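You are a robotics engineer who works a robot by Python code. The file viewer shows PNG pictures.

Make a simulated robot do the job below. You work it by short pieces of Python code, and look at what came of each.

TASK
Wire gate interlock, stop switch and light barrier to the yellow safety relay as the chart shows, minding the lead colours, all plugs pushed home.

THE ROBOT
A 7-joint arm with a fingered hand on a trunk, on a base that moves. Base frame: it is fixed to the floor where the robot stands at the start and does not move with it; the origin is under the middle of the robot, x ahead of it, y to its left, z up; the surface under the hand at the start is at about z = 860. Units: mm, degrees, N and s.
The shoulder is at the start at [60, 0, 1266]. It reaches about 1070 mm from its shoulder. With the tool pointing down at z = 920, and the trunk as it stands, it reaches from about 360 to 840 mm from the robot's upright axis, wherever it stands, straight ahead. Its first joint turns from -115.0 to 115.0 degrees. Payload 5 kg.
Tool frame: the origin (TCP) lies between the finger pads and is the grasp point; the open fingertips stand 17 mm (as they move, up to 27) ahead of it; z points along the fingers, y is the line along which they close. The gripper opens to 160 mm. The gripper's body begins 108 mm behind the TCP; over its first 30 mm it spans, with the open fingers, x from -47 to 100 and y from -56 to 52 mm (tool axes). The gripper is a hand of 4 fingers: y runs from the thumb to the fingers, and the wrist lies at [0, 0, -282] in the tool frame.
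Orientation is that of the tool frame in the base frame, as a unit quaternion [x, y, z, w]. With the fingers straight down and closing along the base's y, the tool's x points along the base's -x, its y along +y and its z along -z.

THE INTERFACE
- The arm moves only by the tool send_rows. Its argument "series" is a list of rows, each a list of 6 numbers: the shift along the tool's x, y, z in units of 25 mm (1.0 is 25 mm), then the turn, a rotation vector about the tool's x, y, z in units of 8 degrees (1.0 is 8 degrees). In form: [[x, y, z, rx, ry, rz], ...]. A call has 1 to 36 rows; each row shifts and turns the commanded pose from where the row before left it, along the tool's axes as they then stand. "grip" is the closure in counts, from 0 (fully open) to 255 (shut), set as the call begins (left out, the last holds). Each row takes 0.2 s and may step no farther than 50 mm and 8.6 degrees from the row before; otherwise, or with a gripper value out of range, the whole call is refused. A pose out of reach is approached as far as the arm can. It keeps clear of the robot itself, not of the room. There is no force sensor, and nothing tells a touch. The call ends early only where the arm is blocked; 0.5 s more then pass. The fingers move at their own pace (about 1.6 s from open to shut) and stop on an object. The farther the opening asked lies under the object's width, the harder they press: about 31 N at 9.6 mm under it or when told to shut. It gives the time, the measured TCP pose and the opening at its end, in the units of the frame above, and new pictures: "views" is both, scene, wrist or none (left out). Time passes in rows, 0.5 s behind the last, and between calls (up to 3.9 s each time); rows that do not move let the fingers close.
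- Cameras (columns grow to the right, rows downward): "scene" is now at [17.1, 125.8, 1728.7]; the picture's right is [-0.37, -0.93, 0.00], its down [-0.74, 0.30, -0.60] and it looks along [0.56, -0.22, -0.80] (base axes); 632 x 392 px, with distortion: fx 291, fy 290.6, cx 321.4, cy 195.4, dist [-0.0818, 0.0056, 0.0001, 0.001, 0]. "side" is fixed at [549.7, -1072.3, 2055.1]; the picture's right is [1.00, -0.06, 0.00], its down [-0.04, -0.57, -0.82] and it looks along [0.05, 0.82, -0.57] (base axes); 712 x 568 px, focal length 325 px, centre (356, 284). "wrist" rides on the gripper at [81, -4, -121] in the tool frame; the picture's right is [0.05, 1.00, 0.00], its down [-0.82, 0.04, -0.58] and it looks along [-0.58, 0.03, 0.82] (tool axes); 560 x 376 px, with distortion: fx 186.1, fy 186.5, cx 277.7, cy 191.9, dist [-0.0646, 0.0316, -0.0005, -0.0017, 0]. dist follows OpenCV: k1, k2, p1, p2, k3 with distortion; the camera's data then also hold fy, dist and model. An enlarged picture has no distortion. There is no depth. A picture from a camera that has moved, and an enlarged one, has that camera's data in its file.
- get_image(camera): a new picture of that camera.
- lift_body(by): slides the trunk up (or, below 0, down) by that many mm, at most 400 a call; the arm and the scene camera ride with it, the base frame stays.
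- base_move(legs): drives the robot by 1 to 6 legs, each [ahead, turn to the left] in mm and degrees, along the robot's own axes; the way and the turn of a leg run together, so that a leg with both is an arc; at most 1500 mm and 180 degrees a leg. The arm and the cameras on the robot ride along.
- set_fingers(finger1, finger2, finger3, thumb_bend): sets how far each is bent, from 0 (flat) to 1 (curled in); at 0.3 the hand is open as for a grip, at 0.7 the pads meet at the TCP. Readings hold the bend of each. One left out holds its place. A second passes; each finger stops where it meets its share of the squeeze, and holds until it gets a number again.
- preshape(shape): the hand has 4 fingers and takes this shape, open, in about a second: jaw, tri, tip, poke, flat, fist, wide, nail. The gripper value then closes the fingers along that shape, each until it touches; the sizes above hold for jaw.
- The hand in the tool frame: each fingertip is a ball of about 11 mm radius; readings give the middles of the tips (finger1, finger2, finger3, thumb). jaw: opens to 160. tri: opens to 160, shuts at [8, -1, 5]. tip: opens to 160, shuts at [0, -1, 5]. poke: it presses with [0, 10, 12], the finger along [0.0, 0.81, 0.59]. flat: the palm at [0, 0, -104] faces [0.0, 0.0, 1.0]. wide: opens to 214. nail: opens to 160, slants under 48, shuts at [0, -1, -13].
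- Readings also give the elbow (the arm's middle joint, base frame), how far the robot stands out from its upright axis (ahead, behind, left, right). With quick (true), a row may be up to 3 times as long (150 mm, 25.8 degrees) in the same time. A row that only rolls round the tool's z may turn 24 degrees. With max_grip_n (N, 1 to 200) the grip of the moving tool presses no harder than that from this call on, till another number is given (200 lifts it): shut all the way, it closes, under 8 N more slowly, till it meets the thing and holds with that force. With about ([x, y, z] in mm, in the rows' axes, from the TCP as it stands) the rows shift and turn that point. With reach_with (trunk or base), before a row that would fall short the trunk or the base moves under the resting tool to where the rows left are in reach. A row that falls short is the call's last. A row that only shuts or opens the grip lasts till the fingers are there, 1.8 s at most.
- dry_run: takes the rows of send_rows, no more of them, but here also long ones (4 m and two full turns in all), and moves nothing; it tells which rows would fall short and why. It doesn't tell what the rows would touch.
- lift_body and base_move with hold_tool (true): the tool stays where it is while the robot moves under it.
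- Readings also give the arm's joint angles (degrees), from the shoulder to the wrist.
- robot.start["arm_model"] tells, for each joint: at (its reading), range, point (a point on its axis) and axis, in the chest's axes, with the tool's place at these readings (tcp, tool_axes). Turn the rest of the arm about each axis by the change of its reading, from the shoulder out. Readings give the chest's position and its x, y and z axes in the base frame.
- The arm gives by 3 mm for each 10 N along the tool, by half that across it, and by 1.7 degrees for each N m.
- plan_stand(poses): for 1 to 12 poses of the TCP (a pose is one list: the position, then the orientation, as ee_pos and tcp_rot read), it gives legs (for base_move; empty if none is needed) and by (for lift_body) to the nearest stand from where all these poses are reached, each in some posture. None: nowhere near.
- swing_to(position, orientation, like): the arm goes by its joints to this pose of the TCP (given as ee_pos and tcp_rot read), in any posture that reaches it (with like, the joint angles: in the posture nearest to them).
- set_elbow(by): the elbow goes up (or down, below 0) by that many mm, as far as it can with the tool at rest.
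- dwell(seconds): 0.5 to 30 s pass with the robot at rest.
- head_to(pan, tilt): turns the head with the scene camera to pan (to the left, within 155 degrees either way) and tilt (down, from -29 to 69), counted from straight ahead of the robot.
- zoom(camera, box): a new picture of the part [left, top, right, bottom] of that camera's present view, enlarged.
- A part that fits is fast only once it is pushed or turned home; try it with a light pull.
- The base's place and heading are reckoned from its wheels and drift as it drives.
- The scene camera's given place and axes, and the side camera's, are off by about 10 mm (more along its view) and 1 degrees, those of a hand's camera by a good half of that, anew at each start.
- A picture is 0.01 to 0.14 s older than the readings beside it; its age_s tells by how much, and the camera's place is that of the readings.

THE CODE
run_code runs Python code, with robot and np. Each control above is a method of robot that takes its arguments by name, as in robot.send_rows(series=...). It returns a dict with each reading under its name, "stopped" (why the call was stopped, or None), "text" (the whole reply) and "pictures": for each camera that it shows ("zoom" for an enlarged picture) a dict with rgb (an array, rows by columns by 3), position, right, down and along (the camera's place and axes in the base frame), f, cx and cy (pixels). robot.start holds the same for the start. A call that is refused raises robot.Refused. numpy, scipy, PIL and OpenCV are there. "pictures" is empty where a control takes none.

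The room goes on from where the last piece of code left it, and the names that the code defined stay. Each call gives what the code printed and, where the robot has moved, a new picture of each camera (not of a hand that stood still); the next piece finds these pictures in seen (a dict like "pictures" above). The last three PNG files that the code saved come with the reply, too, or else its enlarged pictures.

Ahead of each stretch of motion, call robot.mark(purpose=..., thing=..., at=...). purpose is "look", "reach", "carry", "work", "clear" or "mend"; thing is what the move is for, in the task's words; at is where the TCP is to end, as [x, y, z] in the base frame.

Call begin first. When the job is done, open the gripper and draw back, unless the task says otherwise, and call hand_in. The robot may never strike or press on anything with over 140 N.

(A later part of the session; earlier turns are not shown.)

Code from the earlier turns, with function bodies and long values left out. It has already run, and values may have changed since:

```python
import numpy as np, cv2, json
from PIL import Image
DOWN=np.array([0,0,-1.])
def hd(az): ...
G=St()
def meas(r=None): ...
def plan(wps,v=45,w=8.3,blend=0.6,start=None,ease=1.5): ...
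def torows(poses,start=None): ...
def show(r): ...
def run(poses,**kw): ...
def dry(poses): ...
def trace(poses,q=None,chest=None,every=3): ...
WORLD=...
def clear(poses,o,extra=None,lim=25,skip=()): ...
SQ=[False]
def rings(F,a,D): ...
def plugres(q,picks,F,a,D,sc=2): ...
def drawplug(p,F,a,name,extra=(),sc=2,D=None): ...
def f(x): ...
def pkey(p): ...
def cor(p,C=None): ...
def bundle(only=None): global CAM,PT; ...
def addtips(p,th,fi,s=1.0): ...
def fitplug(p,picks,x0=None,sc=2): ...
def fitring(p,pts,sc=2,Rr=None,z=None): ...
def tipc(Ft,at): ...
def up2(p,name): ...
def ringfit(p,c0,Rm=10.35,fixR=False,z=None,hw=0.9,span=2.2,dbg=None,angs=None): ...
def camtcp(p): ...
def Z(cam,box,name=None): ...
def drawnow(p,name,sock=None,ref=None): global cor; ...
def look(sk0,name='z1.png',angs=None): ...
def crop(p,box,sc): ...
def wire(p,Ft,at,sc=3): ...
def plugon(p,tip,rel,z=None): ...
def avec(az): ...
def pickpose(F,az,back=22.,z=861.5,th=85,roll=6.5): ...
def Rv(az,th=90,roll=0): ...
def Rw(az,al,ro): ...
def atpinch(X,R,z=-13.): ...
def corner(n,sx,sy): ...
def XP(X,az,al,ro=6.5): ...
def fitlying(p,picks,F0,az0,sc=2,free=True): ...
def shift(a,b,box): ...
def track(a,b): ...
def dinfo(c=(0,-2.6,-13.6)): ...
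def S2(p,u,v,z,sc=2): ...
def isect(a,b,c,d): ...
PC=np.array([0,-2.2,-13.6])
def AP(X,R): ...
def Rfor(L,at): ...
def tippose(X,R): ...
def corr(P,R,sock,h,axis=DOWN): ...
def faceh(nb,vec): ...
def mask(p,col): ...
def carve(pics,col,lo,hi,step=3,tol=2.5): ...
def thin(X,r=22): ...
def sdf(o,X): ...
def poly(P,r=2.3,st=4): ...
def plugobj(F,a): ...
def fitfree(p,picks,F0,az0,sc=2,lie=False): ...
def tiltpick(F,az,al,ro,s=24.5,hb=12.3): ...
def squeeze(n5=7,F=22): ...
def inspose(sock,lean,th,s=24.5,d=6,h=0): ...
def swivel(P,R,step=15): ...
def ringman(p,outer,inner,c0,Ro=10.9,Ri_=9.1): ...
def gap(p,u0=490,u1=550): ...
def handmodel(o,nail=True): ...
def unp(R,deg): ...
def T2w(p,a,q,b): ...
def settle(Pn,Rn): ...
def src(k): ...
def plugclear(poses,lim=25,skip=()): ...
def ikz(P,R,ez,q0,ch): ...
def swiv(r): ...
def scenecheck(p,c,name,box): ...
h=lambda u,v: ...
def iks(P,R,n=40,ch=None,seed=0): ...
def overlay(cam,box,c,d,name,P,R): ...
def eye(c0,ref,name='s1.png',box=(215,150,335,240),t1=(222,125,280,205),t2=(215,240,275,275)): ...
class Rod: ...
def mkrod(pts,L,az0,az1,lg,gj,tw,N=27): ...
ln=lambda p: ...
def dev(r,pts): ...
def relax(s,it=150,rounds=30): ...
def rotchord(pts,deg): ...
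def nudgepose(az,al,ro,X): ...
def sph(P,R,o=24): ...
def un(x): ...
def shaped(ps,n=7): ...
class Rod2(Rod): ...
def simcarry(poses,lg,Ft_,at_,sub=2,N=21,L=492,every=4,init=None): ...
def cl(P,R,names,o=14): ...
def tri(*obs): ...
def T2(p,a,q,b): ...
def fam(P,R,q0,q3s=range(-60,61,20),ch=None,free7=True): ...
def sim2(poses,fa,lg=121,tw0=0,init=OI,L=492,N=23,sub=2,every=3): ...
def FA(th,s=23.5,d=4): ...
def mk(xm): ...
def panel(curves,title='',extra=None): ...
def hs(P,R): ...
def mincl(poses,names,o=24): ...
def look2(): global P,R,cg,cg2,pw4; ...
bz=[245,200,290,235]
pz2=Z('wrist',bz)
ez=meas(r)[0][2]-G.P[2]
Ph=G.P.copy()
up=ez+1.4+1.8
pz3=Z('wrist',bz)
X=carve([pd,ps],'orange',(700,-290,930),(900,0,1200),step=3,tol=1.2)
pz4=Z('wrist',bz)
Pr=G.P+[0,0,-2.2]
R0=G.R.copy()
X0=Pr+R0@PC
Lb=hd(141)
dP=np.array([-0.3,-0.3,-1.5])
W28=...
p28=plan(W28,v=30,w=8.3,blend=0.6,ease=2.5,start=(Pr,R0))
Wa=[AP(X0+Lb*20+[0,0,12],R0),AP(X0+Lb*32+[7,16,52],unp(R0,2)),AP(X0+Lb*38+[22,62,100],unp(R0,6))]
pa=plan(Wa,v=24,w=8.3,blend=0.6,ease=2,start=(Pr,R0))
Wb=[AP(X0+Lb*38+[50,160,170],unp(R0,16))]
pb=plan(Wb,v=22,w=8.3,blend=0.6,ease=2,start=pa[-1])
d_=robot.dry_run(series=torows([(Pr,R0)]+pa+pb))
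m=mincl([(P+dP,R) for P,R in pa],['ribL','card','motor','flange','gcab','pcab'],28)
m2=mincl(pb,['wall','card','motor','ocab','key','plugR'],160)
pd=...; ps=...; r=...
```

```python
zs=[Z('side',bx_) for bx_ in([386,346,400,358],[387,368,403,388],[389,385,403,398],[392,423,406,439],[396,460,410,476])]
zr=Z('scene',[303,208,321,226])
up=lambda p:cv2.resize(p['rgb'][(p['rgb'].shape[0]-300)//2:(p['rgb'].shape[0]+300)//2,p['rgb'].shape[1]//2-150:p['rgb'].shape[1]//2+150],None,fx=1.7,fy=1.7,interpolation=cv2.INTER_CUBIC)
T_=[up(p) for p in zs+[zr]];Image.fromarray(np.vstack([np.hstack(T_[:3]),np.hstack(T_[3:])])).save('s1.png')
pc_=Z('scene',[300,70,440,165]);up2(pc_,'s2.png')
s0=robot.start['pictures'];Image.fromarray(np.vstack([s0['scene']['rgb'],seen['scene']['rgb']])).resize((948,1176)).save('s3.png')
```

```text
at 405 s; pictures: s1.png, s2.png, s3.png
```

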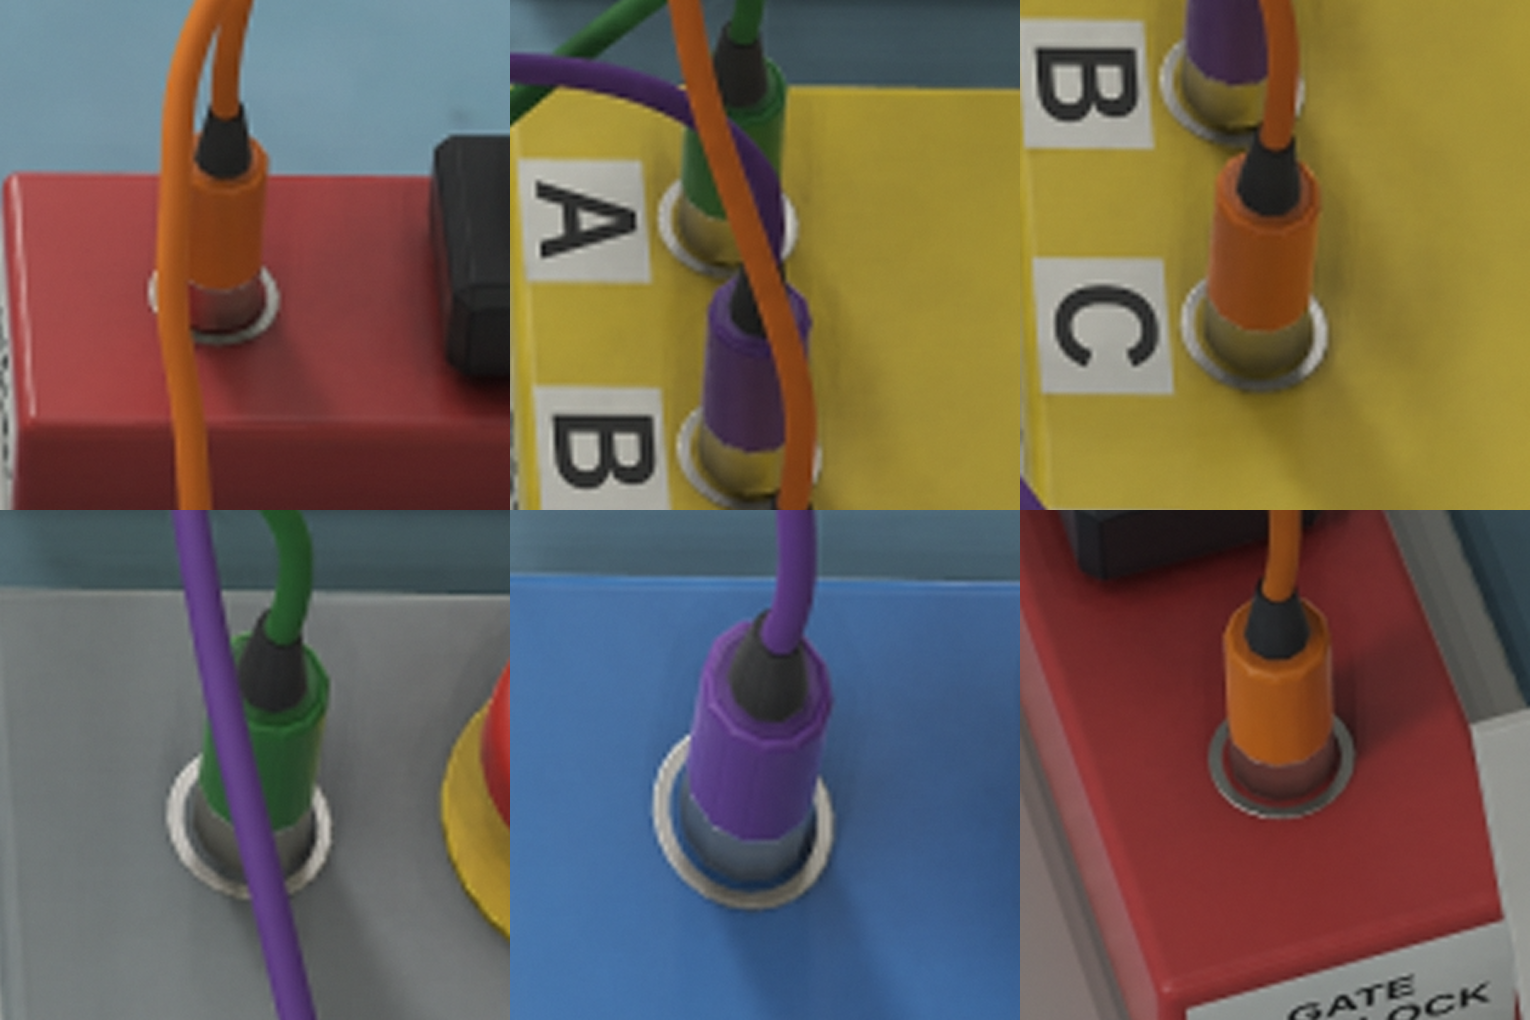

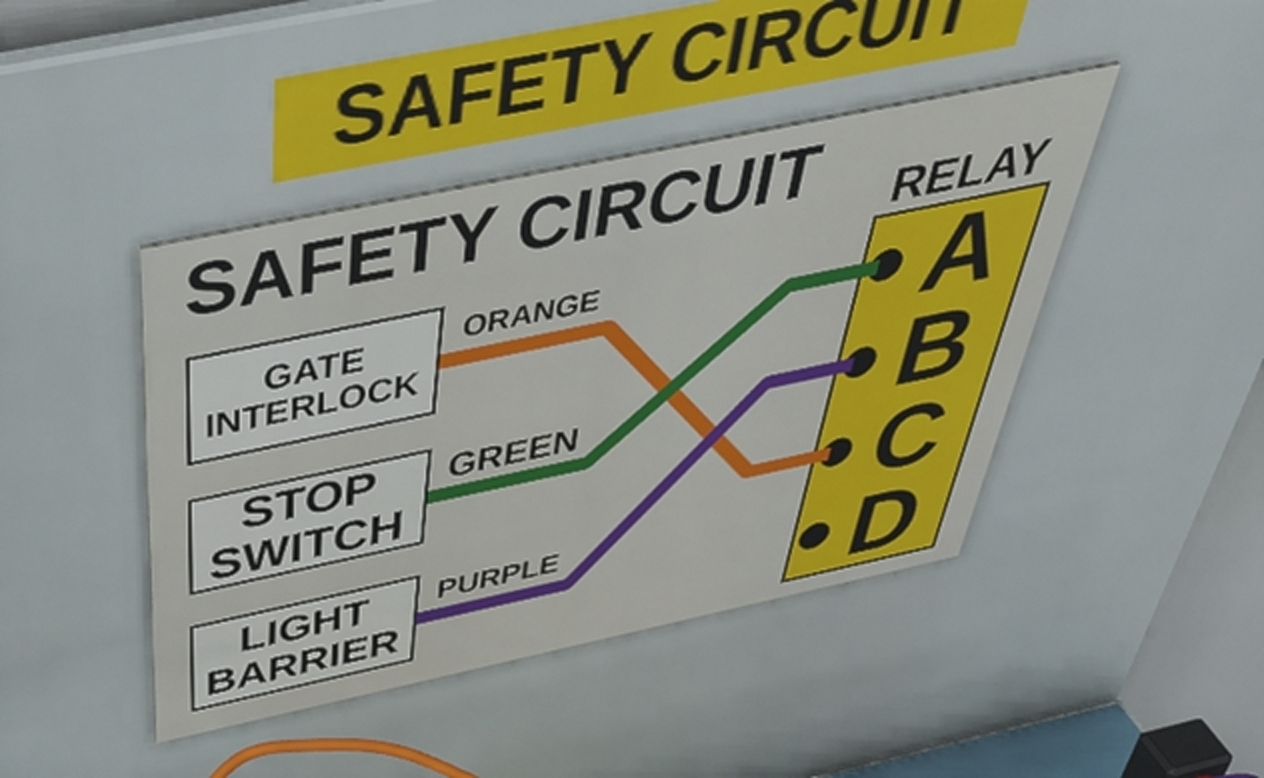

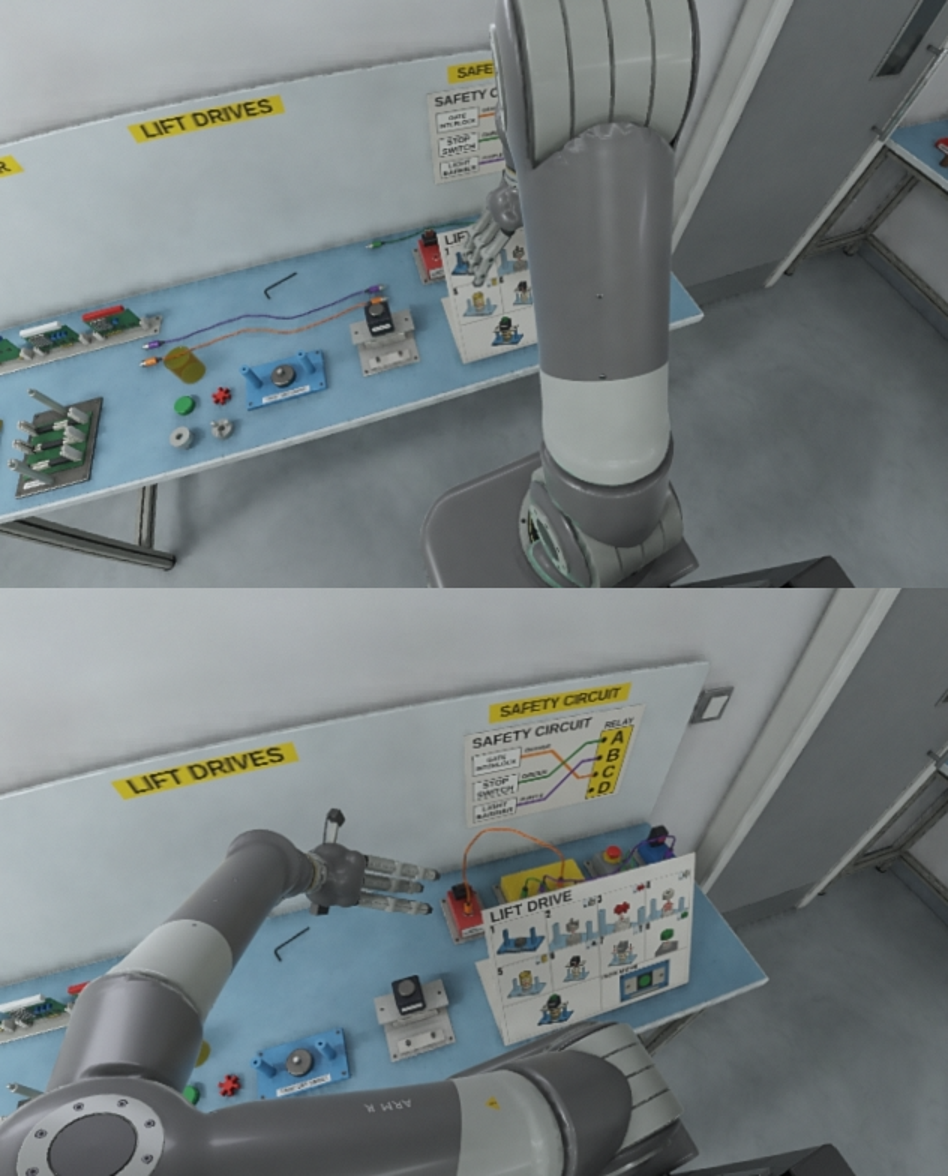

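```python
a0=robot.start['pictures']['side']['rgb'][230:505,295:470];a1=seen['side']['rgb'][230:505,295:470]
df=np.clip(np.abs(a0.astype(int)-a1.astype(int)).max(2)*3,0,255).astype(np.uint8)
Image.fromarray(cv2.resize(np.hstack([a0,a1,np.dstack([df]*3)]),None,fx=3,fy=3,interpolation=cv2.INTER_CUBIC)).save('s1.png')
```

```text
at 405 s; pictures: s1.png
```

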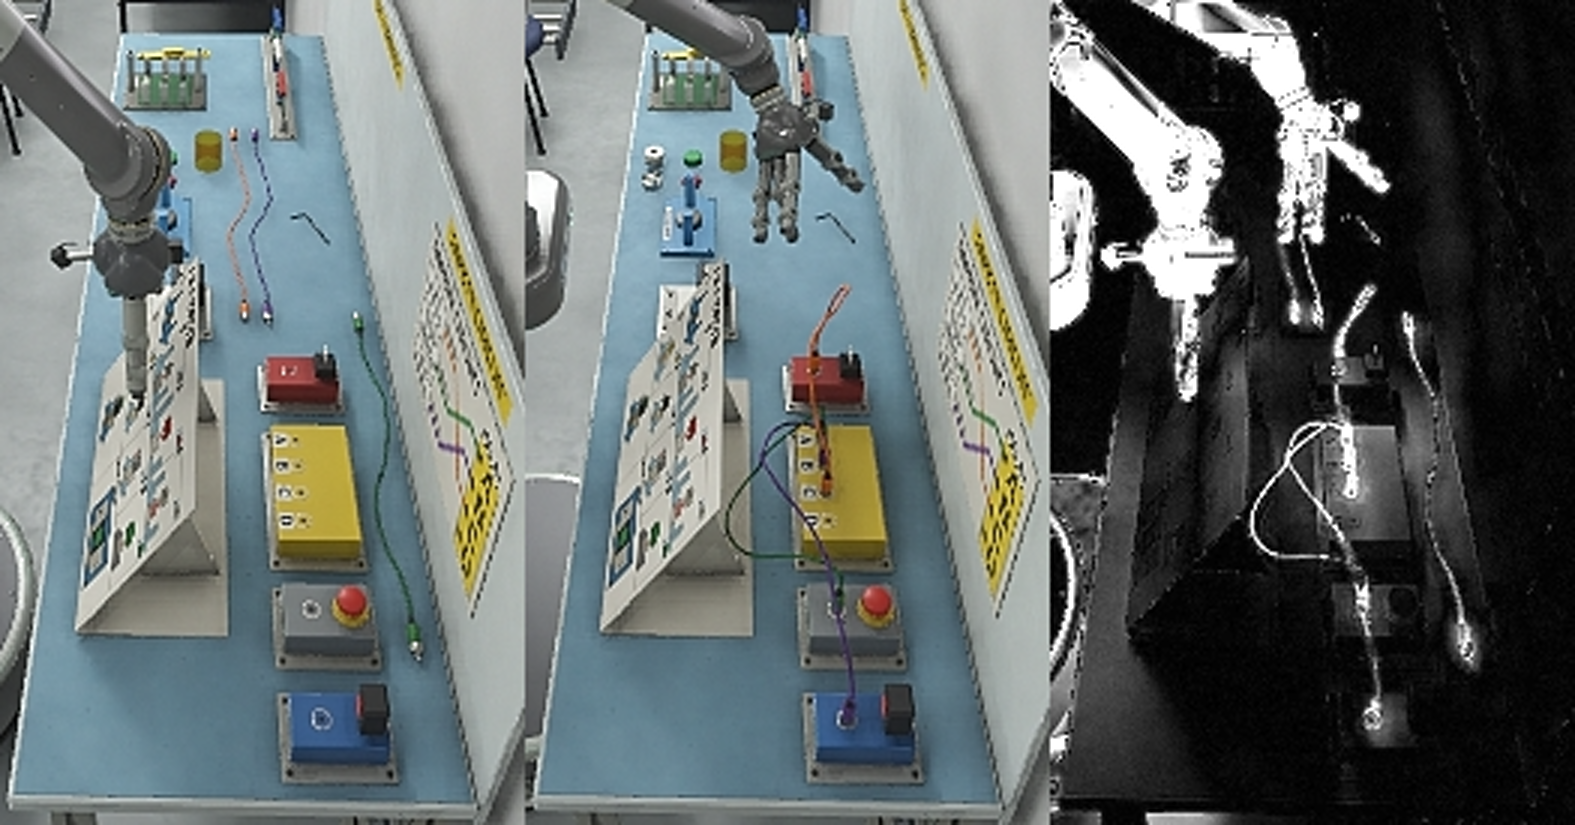

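```python
b0_=robot.start['pictures']['side']['rgb'][296:316,388:410];b1_=seen['side']['rgb'][296:316,388:410]
Image.fromarray(cv2.resize(np.hstack([b0_,b1_]),None,fx=24,fy=24,interpolation=cv2.INTER_CUBIC)).save('s1.png')
for im in(b0_,b1_):
    g=im.astype(float).mean(2);w=np.clip(np.median(g)-25-g,0,None);yy,xx=np.mgrid[:g.shape[0],:g.shape[1]];print((w*xx).sum()/w.sum(),(w*yy).sum()/w.sum())
ps=Z('scene',[170,215,220,260],'s2.png');up2(ps,'s2.png')
```

```text
10.227765726681126 8.838549736597457
10.195410057374282 8.61356733040837
at 405 s; pictures: s1.png, s2.png
```

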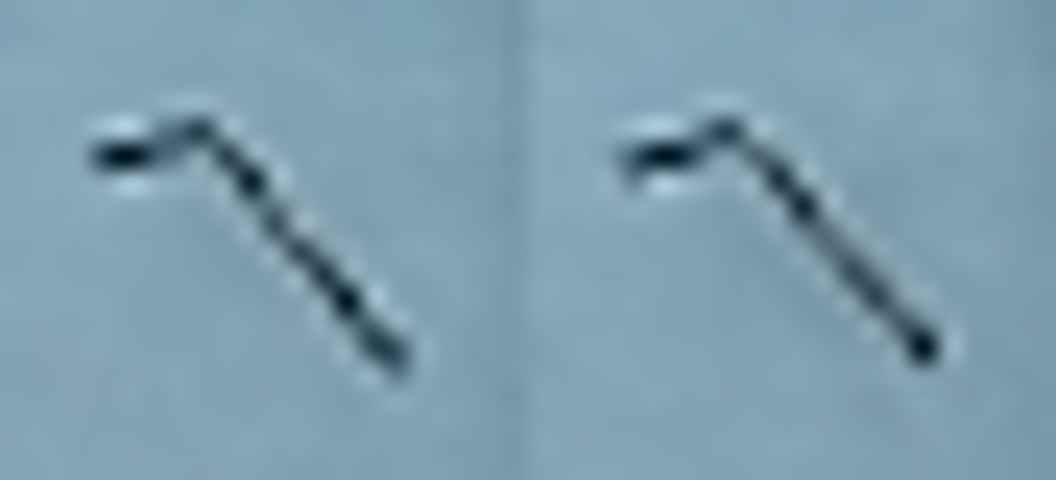

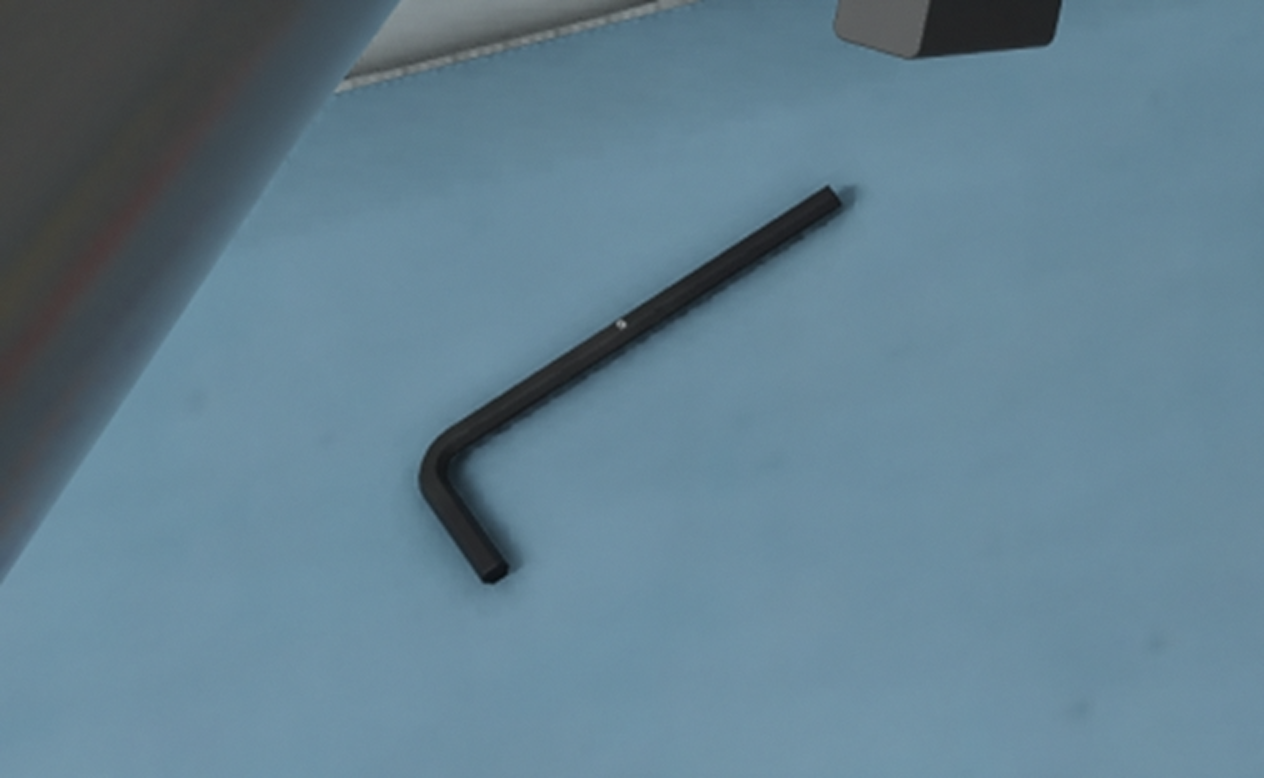

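Request:
hand_in()

```text
Handed in.
```

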